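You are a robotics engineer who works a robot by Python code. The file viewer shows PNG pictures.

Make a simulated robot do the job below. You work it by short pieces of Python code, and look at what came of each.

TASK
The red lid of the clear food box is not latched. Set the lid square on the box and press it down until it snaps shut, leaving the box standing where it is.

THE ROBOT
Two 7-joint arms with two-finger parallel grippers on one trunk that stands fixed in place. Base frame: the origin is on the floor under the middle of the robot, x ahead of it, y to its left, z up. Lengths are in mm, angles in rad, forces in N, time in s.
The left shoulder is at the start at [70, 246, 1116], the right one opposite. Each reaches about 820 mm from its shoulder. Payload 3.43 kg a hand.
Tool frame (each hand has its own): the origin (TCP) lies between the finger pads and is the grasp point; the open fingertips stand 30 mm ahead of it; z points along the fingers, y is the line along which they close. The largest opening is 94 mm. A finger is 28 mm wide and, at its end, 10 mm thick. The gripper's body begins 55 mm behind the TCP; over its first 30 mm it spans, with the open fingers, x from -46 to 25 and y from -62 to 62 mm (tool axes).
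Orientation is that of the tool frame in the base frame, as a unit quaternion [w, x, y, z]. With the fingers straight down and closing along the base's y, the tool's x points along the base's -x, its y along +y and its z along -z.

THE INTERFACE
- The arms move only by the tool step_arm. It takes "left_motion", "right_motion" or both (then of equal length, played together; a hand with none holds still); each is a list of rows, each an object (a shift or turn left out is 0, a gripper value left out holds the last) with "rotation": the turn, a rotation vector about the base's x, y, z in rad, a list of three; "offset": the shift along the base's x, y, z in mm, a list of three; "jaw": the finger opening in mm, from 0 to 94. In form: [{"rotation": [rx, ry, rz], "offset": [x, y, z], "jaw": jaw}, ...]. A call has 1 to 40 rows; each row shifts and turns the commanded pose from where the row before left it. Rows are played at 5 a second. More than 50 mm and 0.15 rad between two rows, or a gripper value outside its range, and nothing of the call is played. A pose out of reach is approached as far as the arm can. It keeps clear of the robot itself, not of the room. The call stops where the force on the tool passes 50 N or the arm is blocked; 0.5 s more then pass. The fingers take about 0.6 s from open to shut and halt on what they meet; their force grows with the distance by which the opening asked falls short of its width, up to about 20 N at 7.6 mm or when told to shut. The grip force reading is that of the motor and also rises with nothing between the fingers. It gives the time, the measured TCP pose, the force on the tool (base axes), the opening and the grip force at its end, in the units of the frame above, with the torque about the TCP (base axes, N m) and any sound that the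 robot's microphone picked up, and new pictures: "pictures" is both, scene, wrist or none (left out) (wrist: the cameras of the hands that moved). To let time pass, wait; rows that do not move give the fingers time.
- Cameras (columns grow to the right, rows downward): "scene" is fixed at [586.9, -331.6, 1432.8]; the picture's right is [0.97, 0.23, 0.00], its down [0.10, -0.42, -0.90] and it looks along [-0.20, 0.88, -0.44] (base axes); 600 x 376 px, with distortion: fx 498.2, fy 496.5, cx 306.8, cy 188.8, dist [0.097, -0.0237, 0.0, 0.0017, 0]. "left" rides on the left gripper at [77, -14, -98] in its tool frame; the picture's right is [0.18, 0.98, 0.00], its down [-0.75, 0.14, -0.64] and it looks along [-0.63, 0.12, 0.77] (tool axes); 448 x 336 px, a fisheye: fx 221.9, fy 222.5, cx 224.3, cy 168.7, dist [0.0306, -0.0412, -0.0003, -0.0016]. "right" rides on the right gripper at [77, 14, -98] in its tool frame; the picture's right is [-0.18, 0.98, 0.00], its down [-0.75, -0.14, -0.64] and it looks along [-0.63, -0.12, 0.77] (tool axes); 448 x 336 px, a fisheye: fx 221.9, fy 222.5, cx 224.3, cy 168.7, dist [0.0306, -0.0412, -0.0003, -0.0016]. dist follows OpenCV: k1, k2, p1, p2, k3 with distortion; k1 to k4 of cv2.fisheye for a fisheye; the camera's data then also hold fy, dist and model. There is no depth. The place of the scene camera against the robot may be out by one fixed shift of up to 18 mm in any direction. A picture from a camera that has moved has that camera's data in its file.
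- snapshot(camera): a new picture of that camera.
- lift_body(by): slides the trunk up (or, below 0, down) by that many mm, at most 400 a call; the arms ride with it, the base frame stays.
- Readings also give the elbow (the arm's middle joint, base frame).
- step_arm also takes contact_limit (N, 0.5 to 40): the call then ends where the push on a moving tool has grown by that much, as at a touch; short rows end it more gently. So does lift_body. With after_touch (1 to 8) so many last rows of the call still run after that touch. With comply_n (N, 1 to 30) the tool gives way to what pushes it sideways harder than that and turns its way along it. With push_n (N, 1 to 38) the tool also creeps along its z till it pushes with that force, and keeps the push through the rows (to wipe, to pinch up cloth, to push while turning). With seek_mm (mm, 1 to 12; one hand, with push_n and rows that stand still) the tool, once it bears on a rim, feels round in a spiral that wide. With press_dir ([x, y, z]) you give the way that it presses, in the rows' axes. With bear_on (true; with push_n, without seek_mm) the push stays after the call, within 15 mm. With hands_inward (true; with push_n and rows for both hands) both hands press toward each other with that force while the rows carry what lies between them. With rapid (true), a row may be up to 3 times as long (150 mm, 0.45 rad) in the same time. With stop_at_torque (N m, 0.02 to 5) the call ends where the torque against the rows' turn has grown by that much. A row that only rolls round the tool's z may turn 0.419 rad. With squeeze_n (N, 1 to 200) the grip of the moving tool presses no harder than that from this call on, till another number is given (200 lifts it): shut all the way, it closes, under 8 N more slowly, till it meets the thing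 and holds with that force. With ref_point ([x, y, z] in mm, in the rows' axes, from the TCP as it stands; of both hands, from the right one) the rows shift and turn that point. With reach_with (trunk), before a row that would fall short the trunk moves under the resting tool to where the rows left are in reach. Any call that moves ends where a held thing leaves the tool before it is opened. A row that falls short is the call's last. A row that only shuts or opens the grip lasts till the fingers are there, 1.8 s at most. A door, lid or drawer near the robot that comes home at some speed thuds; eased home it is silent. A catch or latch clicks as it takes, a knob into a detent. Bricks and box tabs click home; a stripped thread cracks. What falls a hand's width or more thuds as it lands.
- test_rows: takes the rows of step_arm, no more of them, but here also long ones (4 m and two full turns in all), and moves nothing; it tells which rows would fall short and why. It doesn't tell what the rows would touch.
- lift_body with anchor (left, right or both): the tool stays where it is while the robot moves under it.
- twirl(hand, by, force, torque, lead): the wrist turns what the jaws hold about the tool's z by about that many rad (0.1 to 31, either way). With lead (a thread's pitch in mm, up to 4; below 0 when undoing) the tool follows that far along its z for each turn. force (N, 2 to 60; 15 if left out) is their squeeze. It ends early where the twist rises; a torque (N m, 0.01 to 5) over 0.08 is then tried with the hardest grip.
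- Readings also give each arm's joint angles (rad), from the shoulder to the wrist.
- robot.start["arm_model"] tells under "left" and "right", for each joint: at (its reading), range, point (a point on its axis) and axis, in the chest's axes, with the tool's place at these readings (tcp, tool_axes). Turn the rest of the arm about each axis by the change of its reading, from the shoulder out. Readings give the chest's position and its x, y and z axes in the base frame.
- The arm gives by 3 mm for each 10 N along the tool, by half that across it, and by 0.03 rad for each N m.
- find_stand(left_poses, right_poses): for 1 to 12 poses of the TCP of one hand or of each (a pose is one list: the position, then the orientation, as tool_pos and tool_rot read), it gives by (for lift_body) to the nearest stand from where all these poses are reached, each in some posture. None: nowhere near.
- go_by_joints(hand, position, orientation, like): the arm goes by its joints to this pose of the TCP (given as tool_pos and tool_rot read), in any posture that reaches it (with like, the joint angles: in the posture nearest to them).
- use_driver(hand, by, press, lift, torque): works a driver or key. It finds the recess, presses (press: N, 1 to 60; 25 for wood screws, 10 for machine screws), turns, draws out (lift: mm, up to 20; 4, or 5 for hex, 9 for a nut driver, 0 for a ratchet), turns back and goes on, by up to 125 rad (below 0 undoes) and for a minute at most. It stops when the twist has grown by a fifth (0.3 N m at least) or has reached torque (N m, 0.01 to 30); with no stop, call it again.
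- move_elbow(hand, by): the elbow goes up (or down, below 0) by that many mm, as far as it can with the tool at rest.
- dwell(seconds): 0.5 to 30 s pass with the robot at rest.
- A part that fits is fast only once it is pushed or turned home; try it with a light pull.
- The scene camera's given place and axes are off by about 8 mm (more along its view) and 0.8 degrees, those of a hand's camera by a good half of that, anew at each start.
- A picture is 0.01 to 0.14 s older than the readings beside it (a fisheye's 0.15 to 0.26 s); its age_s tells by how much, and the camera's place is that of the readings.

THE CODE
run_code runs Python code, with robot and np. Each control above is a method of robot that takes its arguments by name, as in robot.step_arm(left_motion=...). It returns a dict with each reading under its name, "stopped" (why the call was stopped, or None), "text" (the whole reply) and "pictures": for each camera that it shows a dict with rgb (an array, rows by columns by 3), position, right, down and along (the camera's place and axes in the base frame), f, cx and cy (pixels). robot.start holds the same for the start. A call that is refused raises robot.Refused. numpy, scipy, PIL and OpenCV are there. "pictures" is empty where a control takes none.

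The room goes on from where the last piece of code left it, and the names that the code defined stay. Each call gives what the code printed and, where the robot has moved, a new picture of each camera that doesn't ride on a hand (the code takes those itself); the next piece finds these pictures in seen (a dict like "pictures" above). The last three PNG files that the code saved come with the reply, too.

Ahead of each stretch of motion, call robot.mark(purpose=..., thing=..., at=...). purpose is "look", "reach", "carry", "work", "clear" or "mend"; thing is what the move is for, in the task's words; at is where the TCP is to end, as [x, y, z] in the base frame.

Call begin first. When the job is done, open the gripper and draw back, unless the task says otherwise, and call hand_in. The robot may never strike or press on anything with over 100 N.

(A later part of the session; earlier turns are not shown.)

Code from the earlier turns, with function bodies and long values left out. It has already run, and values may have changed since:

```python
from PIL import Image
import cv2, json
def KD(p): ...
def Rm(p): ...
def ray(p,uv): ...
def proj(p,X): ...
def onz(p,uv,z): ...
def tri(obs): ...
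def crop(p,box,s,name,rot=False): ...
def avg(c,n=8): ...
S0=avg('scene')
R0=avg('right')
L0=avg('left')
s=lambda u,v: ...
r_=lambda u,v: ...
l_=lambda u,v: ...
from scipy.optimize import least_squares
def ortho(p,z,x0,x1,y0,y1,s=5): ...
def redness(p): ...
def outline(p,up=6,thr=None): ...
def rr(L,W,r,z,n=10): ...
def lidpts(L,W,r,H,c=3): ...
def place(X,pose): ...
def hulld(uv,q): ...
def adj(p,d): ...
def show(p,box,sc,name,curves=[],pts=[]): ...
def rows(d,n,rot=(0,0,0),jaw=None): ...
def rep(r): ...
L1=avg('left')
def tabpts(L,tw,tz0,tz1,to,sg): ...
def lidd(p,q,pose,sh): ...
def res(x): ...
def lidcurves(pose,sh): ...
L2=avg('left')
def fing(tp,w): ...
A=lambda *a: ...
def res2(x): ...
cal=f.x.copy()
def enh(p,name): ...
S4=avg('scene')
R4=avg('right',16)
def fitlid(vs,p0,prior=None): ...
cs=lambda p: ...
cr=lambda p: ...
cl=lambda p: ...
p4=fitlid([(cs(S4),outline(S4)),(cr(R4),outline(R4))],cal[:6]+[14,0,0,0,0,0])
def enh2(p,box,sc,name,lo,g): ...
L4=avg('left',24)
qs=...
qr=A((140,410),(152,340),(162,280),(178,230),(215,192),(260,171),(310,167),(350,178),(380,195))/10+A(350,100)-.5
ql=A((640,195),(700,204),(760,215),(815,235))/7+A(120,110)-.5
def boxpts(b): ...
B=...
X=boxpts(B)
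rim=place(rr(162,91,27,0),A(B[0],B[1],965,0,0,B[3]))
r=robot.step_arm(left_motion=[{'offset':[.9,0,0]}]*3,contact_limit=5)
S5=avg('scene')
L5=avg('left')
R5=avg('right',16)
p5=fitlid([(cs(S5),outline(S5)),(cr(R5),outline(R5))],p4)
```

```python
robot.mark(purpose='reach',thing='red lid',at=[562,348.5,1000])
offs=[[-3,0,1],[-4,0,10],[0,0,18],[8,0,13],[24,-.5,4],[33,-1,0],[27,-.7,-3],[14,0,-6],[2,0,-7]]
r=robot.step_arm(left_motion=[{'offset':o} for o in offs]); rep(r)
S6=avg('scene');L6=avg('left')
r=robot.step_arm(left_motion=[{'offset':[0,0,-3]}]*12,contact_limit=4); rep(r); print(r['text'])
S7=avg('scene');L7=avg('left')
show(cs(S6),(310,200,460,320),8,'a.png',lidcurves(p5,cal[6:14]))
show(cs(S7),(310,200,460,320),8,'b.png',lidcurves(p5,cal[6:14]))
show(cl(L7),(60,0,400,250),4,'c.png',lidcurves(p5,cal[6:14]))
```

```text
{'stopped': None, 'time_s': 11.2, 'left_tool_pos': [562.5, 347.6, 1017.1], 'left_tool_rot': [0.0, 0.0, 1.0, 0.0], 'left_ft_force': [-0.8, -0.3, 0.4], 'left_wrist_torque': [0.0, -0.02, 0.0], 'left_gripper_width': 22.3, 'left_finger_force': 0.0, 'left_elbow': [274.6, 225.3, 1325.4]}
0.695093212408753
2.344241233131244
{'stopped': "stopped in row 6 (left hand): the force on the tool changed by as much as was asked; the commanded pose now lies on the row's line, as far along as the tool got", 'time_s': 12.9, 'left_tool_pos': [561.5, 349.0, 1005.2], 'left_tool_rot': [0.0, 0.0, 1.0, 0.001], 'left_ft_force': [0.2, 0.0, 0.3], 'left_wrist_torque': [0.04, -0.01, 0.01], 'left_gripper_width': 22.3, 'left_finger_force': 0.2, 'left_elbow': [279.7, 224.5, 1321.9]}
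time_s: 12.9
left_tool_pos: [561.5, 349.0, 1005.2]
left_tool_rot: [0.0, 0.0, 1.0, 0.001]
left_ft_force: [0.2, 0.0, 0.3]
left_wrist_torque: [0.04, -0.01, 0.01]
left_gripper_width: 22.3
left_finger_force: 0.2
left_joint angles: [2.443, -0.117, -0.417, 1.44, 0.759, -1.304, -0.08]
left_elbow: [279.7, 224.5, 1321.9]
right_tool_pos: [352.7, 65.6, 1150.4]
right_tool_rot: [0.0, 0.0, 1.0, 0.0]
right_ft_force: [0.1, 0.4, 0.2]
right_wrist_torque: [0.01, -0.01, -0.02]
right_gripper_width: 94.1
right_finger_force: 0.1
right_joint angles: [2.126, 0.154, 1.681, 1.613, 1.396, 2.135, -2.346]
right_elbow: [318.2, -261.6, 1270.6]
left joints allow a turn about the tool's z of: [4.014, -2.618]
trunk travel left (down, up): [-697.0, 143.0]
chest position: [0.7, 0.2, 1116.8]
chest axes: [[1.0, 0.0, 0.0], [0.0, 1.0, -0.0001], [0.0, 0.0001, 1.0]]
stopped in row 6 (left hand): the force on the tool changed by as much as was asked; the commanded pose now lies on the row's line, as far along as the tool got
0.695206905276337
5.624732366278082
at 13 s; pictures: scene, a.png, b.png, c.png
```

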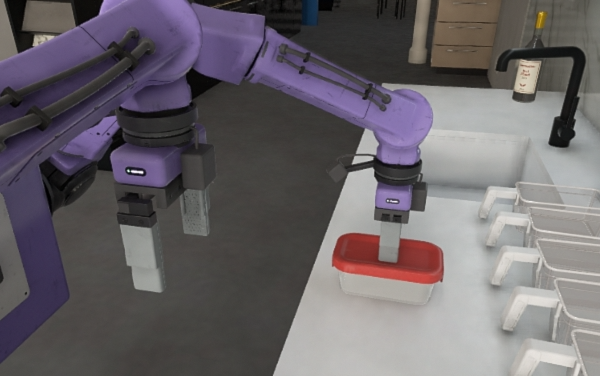

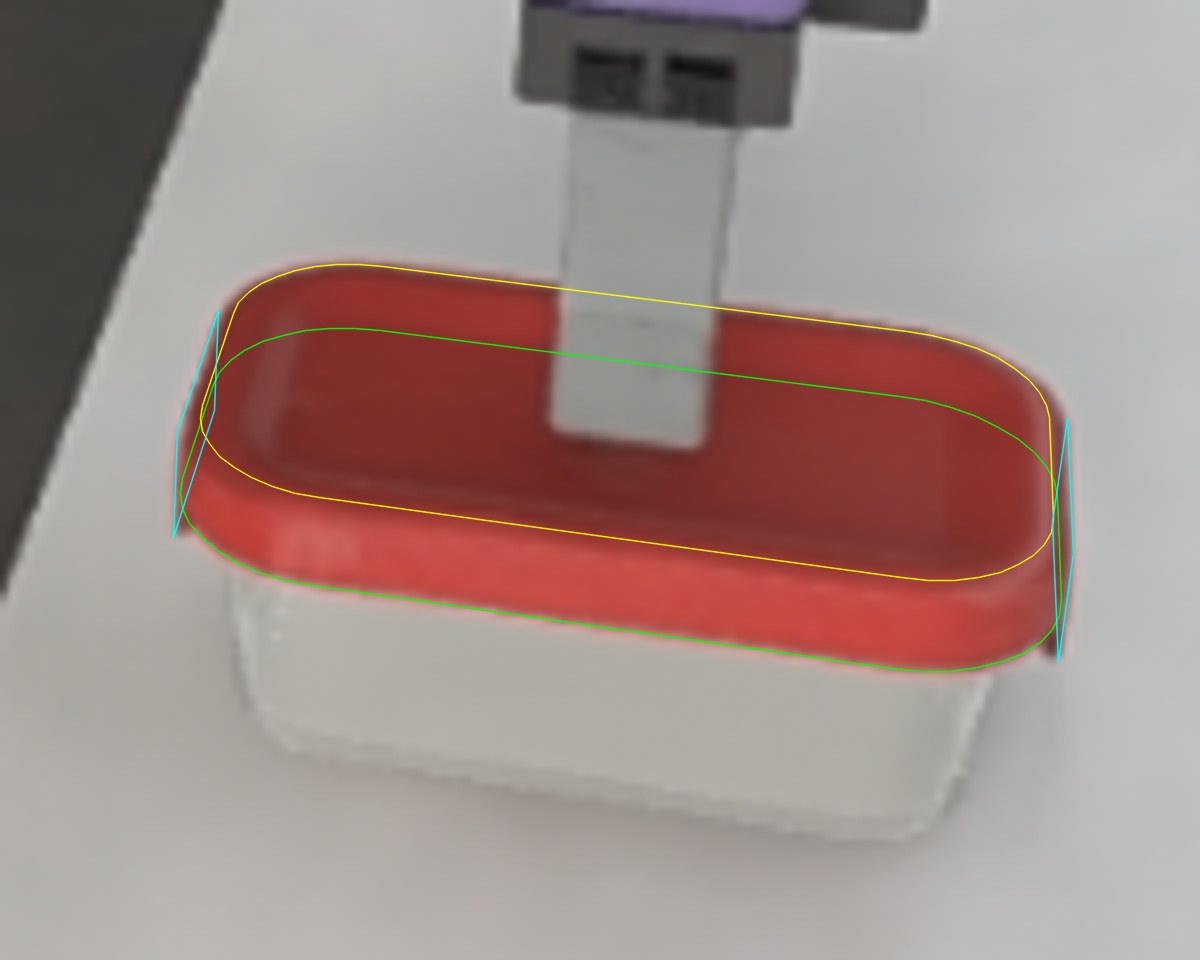

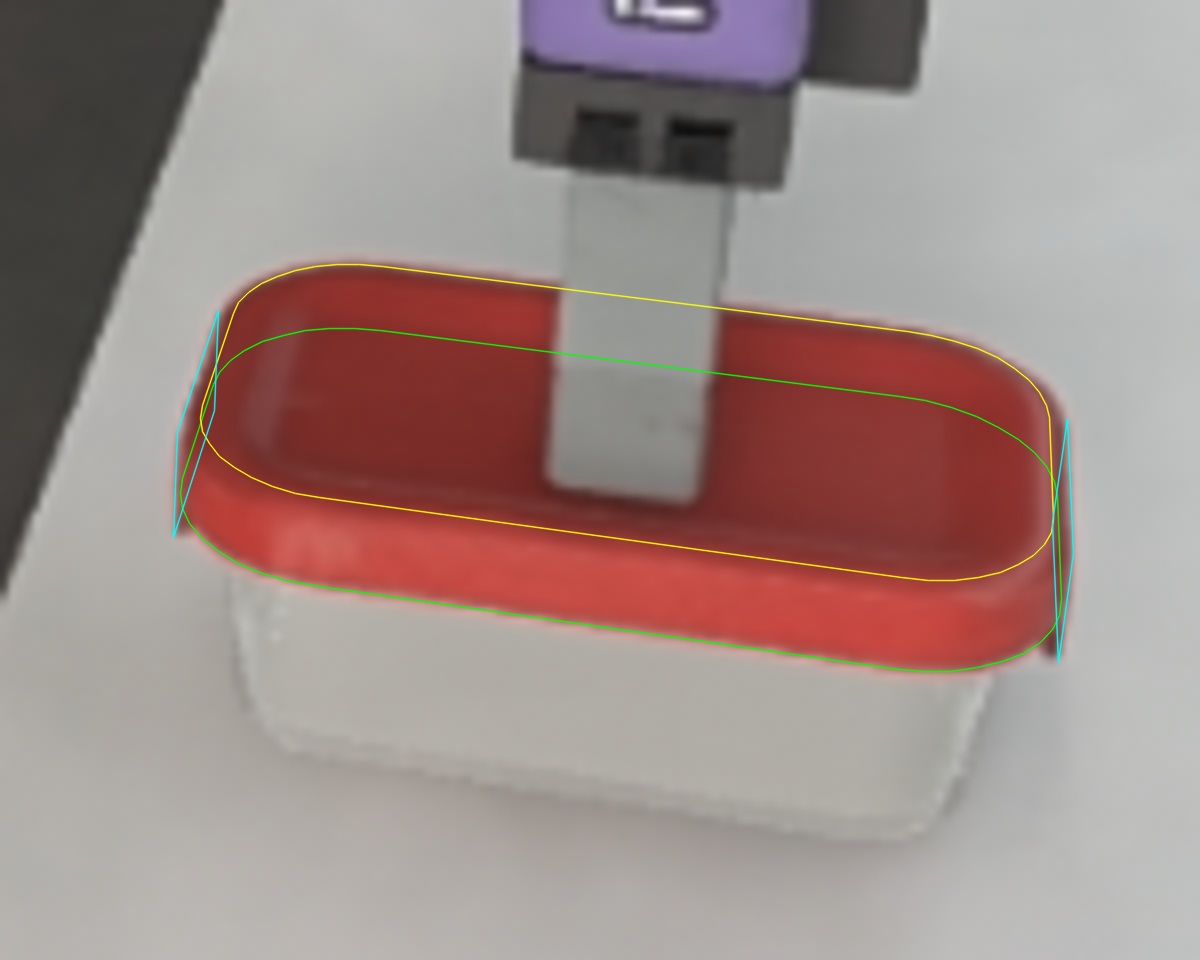

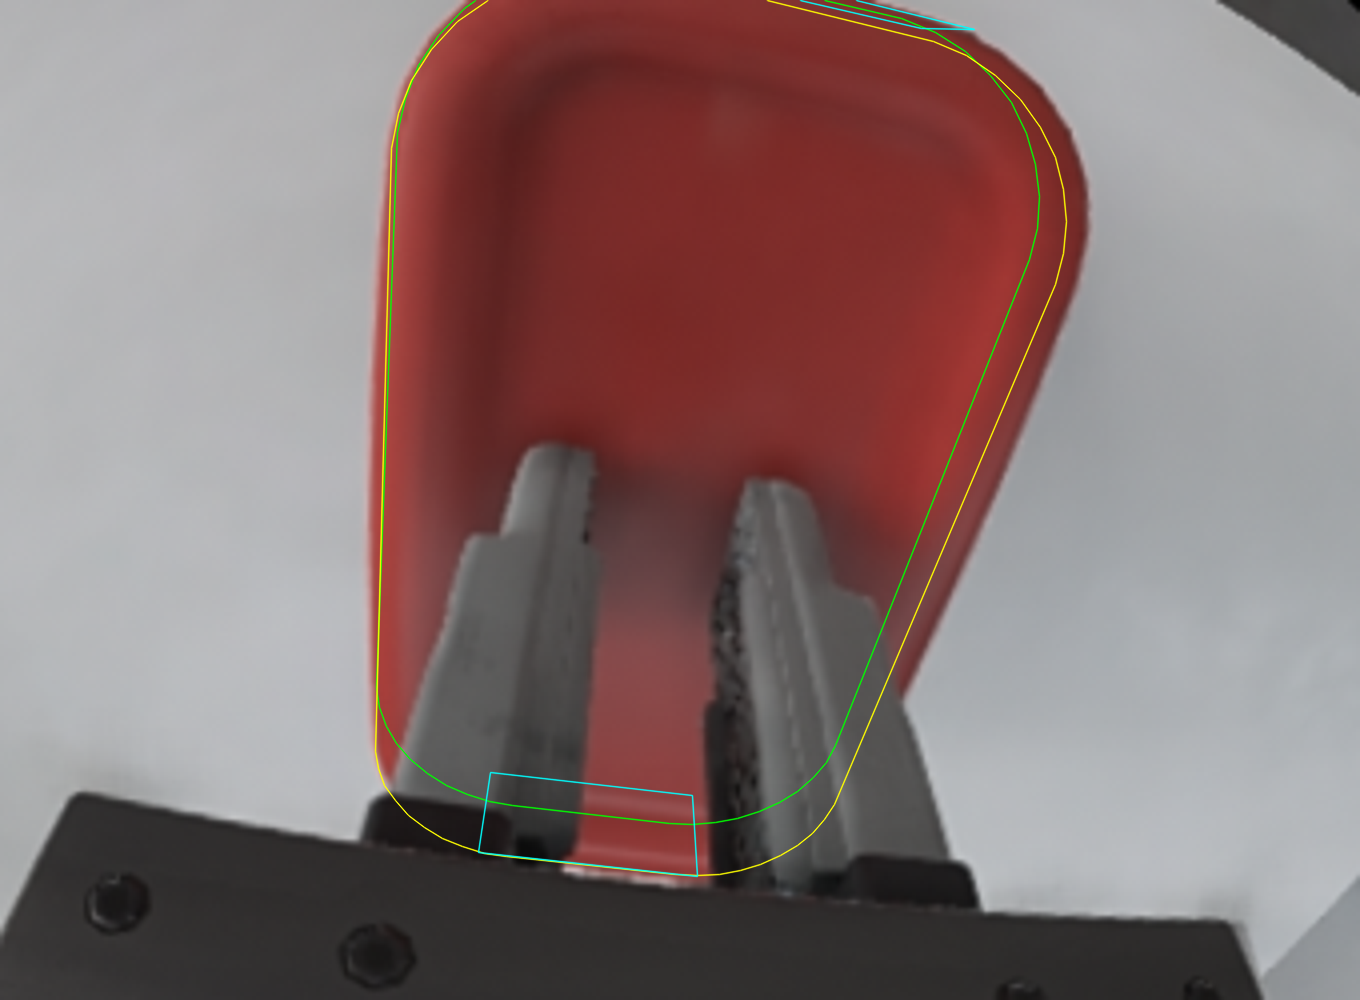

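```python
robot.mark(purpose='work',thing='red lid',at=[562,349,1000])
r=robot.step_arm(left_motion=[{'offset':[0,0,0]}]*5,push_n=32); print(r['text'])
S8=avg('scene');L8=avg('left')
show(cs(S8),(310,200,460,320),8,'a.png',lidcurves(p5,cal[6:14]))
show(cl(L8),(60,0,400,250),4,'b.png',lidcurves(p5,cal[6:14]))
```

```text
time_s: 14.2
left_tool_pos: [562.9, 348.4, 1002.9]
left_tool_rot: [0.006, 0.0, 1.0, 0.002]
left_ft_force: [0.0, 1.4, 29.6]
left_mean force: [0.52, 1.28, 18.46]
left_wrist_torque: [-0.02, 0.18, 0.01]
left_gripper_width: 22.3
left_finger_force: 0.0
left_joint angles: [2.431, -0.113, -0.415, 1.436, 0.752, -1.285, -0.087]
left_elbow: [279.8, 225.1, 1315.8]
right_tool_pos: [350.8, 63.9, 1149.2]
right_tool_rot: [0.002, 0.0, 1.0, 0.001]
right_ft_force: [-0.4, 0.1, -0.5]
right_mean force: [-0.25, 0.02, -0.03]
right_wrist_torque: [-0.01, 0.02, 0.0]
right_gripper_width: 94.1
right_finger_force: 0.1
right_joint angles: [2.124, 0.154, 1.681, 1.614, 1.396, 2.133, -2.344]
right_elbow: [315.2, -261.9, 1273.2]
left joints allow a turn about the tool's z of: [3.84, -2.793]
trunk travel left (down, up): [-697.0, 143.0]
chest position: [-3.8, -2.5, 1117.2]
chest axes: [[1.0, 0.0001, 0.0036], [-0.0001, 1.0, 0.0019], [-0.0036, -0.0019, 1.0]]
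heard: snap
0.6953117708503485
6.235327453195749
at 14 s; pictures: scene, a.png, b.png
```

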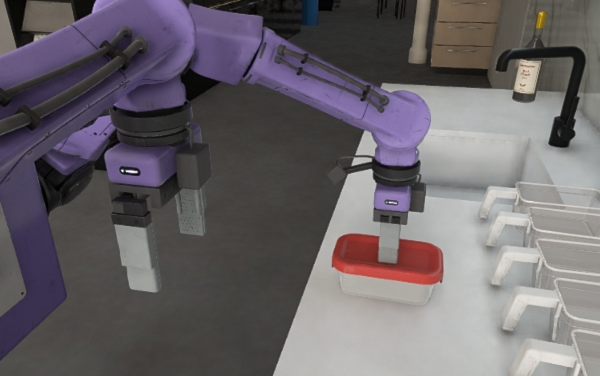

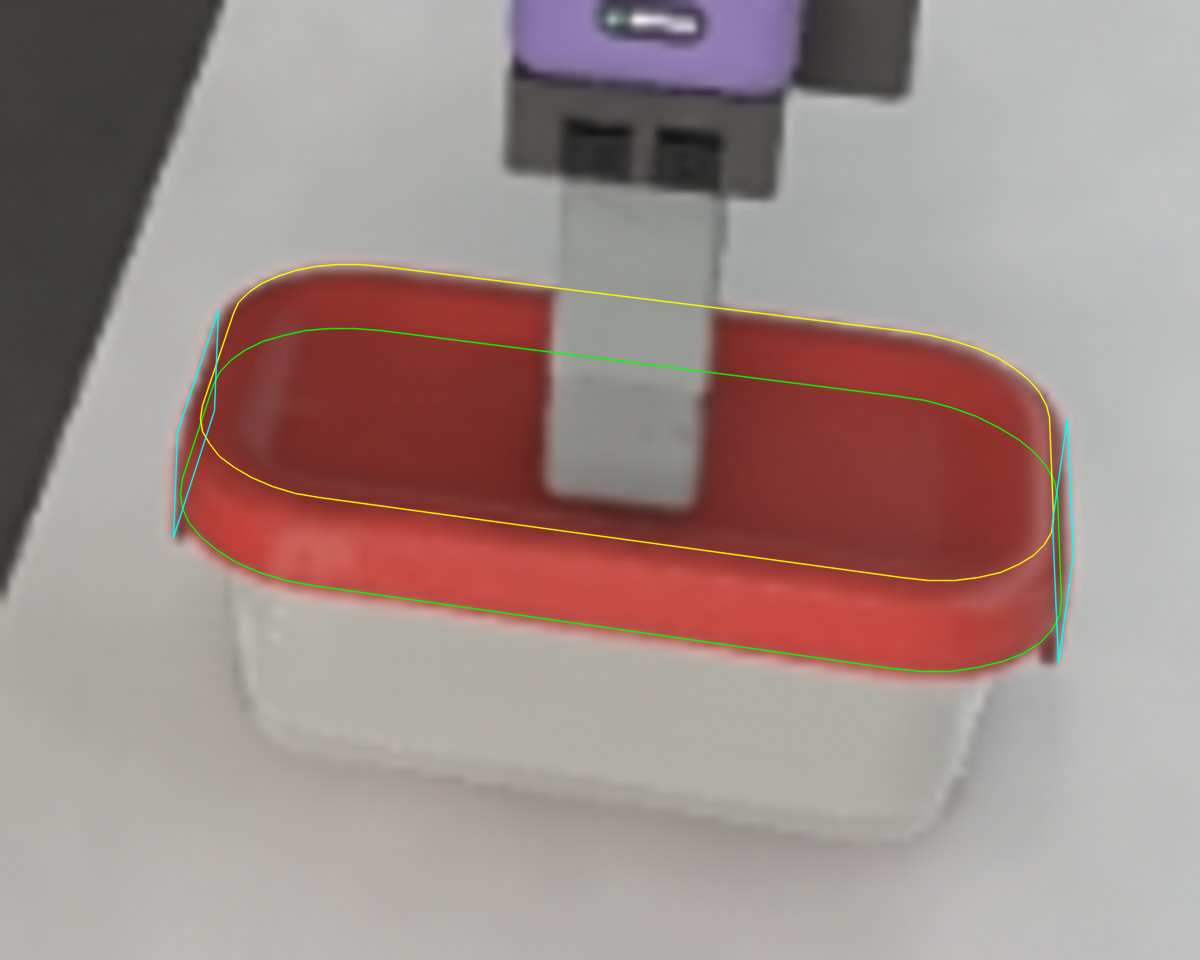

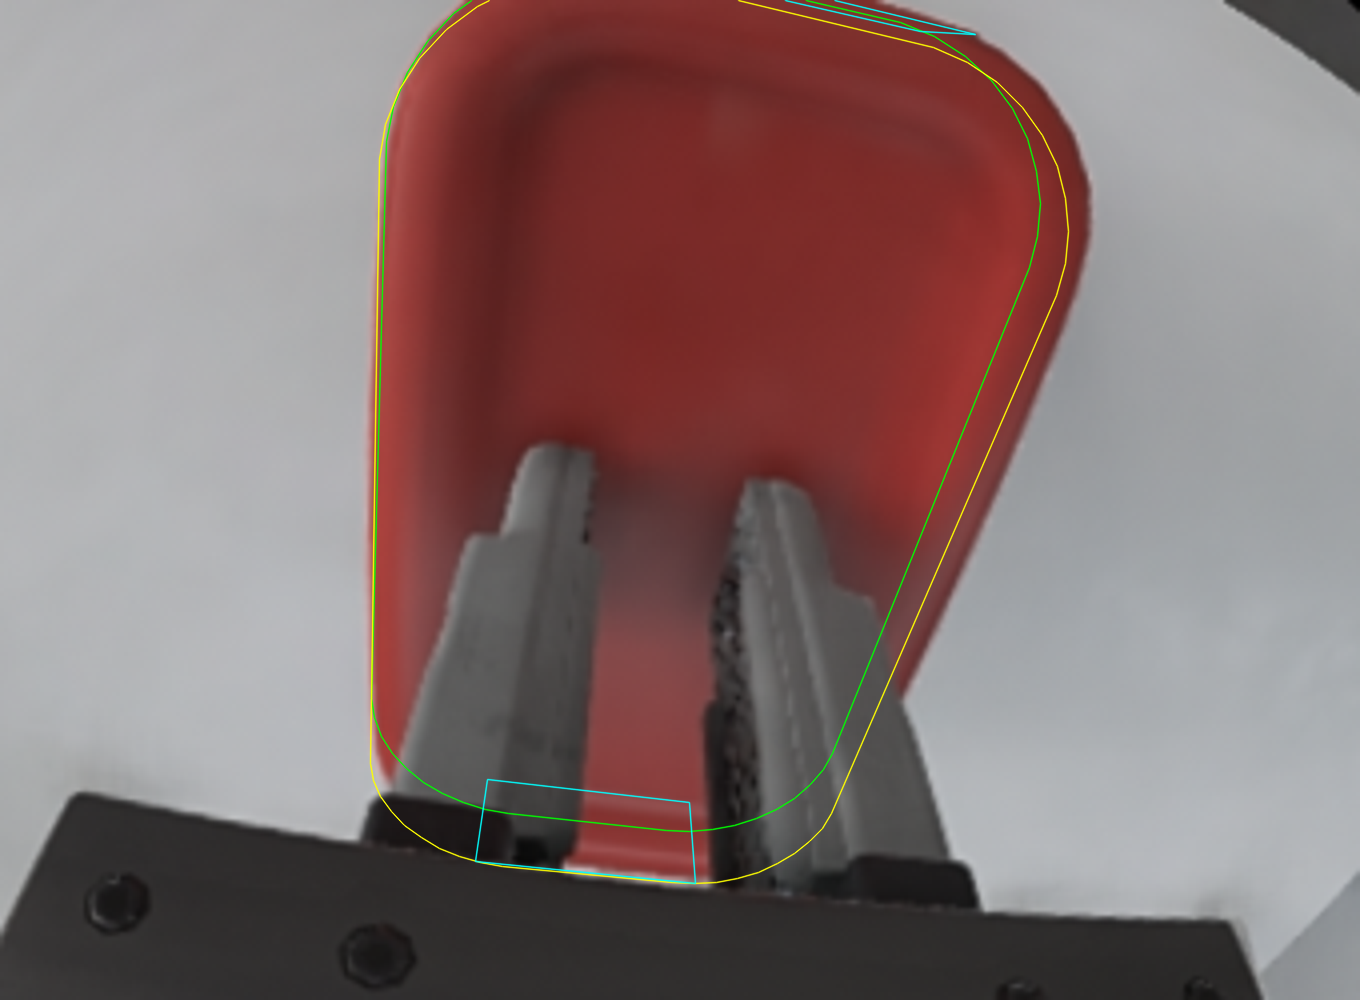

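```python
def edges(p,cols):
    g=p['rgb'].astype(float);o=[]
    for c in cols:
        col=g[225:295,c]; red=np.where(col[:,0]-col[:,1]>45)[0]; a,b=red[0],red[-1]
        G=col[:,1]
        hi=G[a-6:a-3].mean();lo=G[a+1:a+4].mean();t=a-3+np.sum((G[a-3:a+2]-lo)/(hi-lo))
        hi=G[b+4:b+7].mean();lo=G[b-5:b-2].mean();u=b+4-np.sum((G[b-2:b+4]-lo)/(hi-lo))
        o.append([t,u])
    return np.mean(o,0)
for cols in [range(346,358),range(362,374),range(406,418),range(420,432)]:
    print(cols,(edges(S8,cols)-edges(S6,cols))*1.9,(edges(S7,cols)-edges(S6,cols))*1.9)
print(robot.snapshot(camera='scene')['text'])
```

```text
range(346, 358) [1.243 1.437] [ 0.009 -0.016]
range(362, 374) [1.257 1.658] [ 0.01  -0.014]
range(406, 418) [1.413 1.662] [0.048 0.05 ]
range(420, 432) [1.462 1.386] [ 0.048 -0.006]
taken
at 14 s; pictures: none, as the robot has not moved
```

```python
robot.mark(purpose='clear',thing='red lid',at=[477,349,1105])
offs=[[0,0,5],[0,0,12],[-4,0,20],[-14,0,23],[-22,0,20],[-23,0,15],[-16,0,9],[-6,0,3]]
jw=[22,22,22,40,60,80,94,94]
r=robot.step_arm(left_motion=[{'offset':o,'jaw':j} for o,j in zip(offs,jw)]); print(r['text'])
S9=avg('scene');L9=avg('left');R9=avg('right',16)
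for cols in [range(346,358),range(362,374),range(406,418),range(420,432)]:
    print(cols,(edges(S9,cols)-edges(S6,cols))*1.9)
print(fitlid([(cs(S9),outline(S9)),(cr(R9),outline(R9)),(cl(L9),outline(L9))],p5))
show(cs(S9),(310,200,460,320),8,'a.png',[(X[:40],(0,0,255))])
show(cl(L9),(100,30,330,240),5,'b.png')
crop(R9,(350,100,440,200),9,'c.png')
```

```text
time_s: 16.3
left_tool_pos: [477.1, 348.8, 1095.4]
left_tool_rot: [-0.002, 0.0, 1.0, -0.001]
left_ft_force: [-0.6, -0.6, -0.6]
left_wrist_torque: [0.03, 0.02, 0.0]
left_gripper_width: 94.0
left_finger_force: 0.0
left_joint angles: [2.806, -0.19, -0.442, 1.724, 0.74, -1.428, -0.087]
left_elbow: [189.1, 205.4, 1377.8]
right_tool_pos: [353.2, 66.2, 1149.1]
right_tool_rot: [-0.001, 0.0, 1.0, 0.0]
right_ft_force: [0.2, 0.4, -0.3]
right_wrist_torque: [0.02, -0.01, 0.02]
right_gripper_width: 94.1
right_finger_force: 0.1
right_joint angles: [2.126, 0.154, 1.681, 1.613, 1.396, 2.135, -2.346]
right_elbow: [313.9, -262.1, 1272.6]
left joints allow a turn about the tool's z of: [4.363, -0.873]
trunk travel left (down, up): [-697.0, 143.0]
chest position: [0.5, 0.2, 1116.7]
chest axes: [[1.0, 0.0, -0.0001], [0.0, 1.0, 0.0], [0.0001, 0.0, 1.0]]
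0.695530181414555
5.119509634025171
4.739931534366128
range(346, 358) [1.1  1.13]
range(362, 374) [1.124 1.414]
range(406, 418) [1.316 1.463]
range(420, 432) [1.392 1.297]
[562.497 350.462 974.371  -0.014   0.008  -0.   ]
at 16 s; pictures: scene, a.png, b.png, c.png
```

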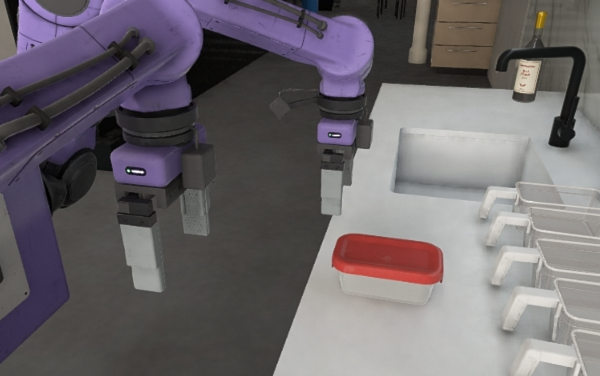

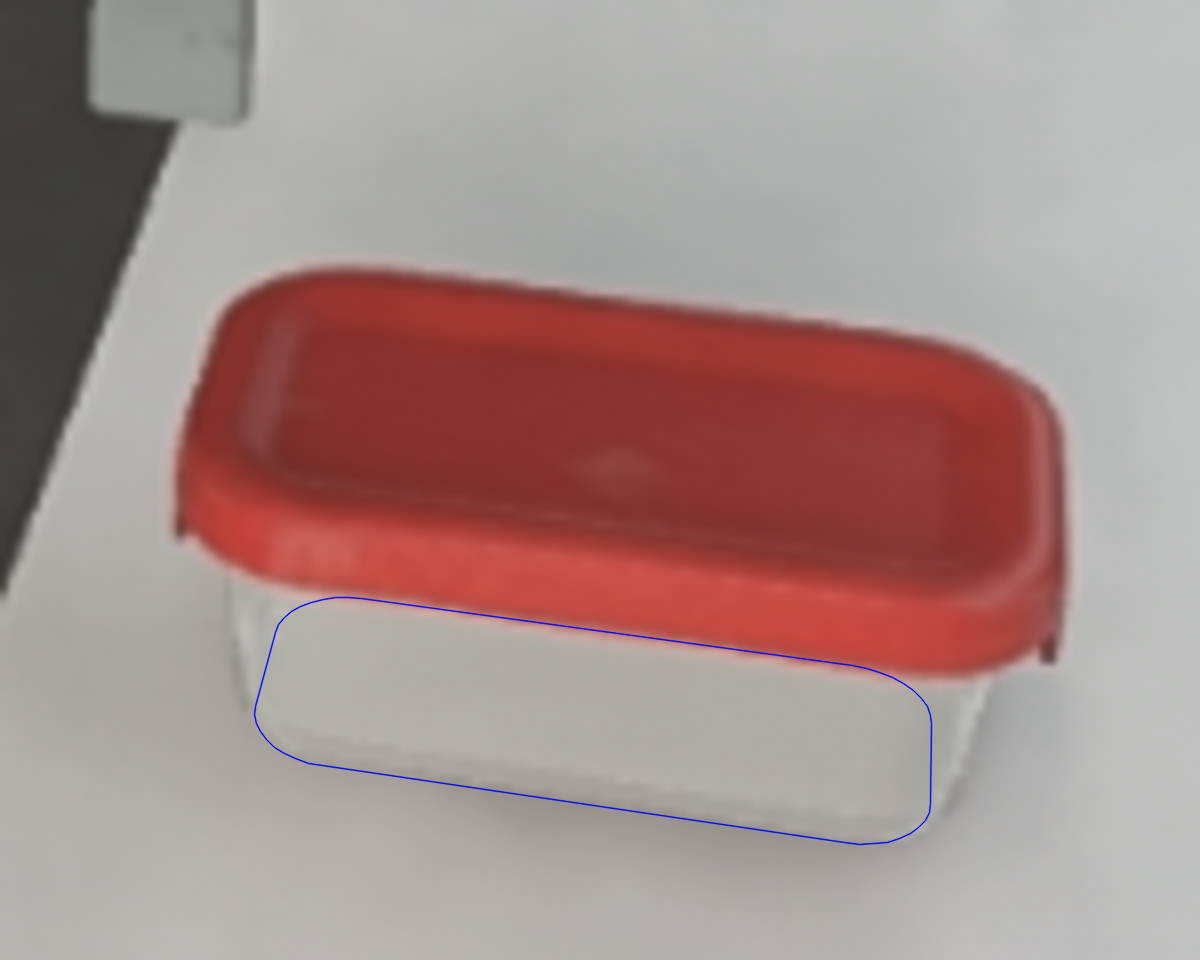

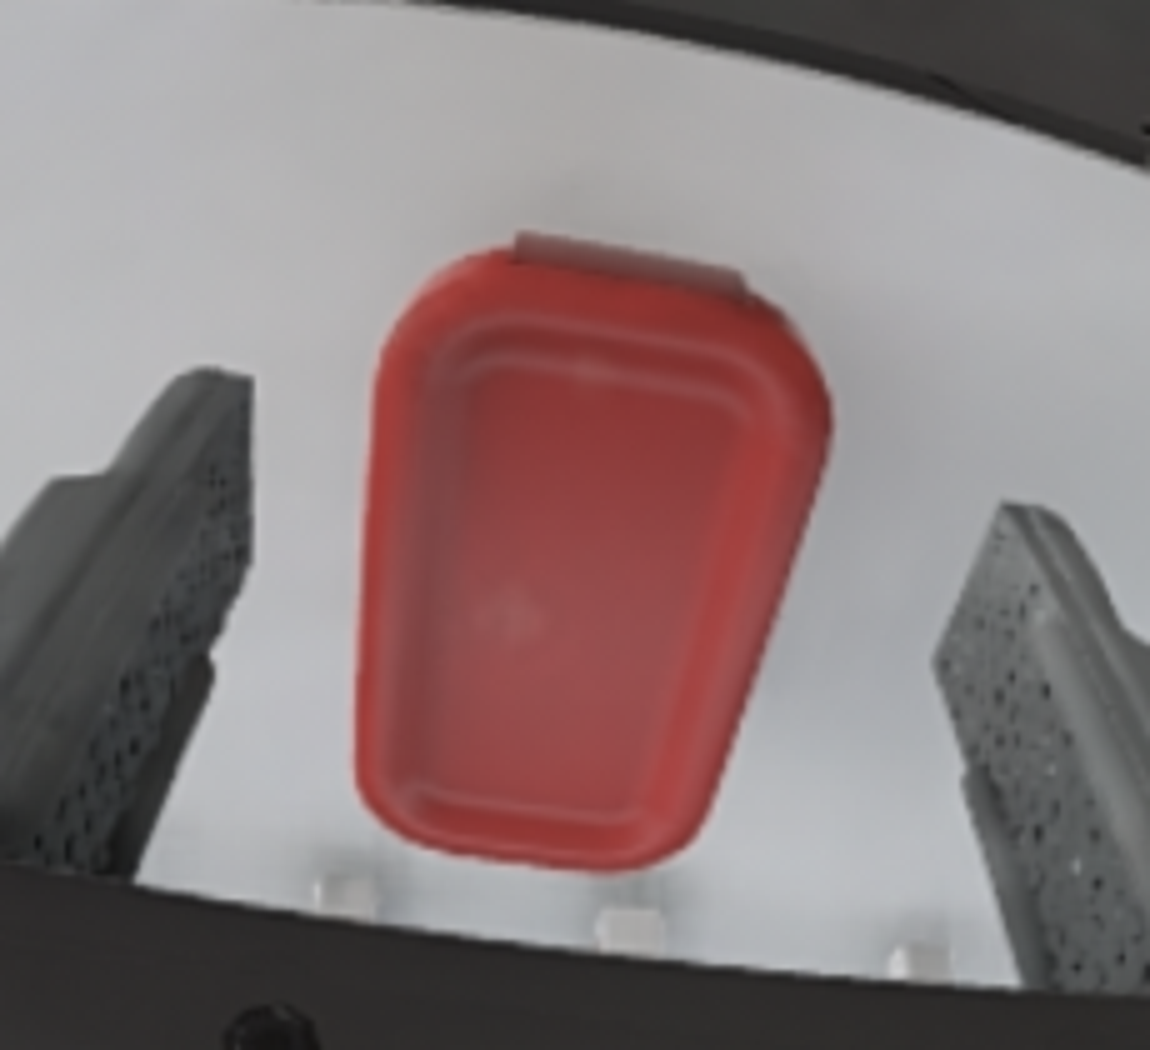

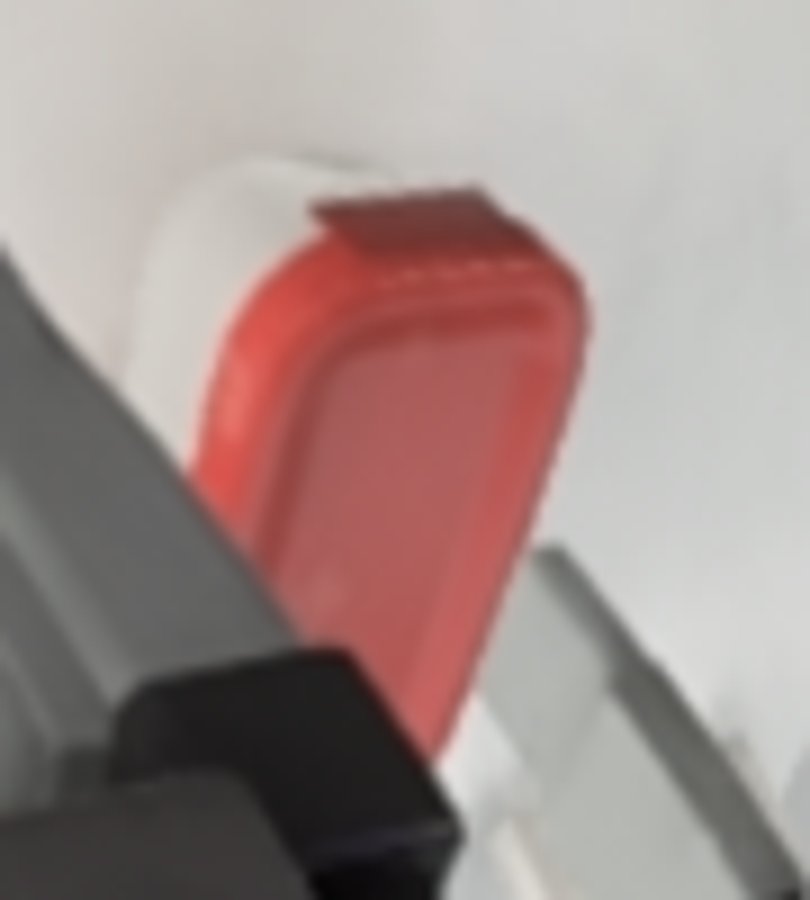

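Request:
hand_in()

```text
Handed in.
```

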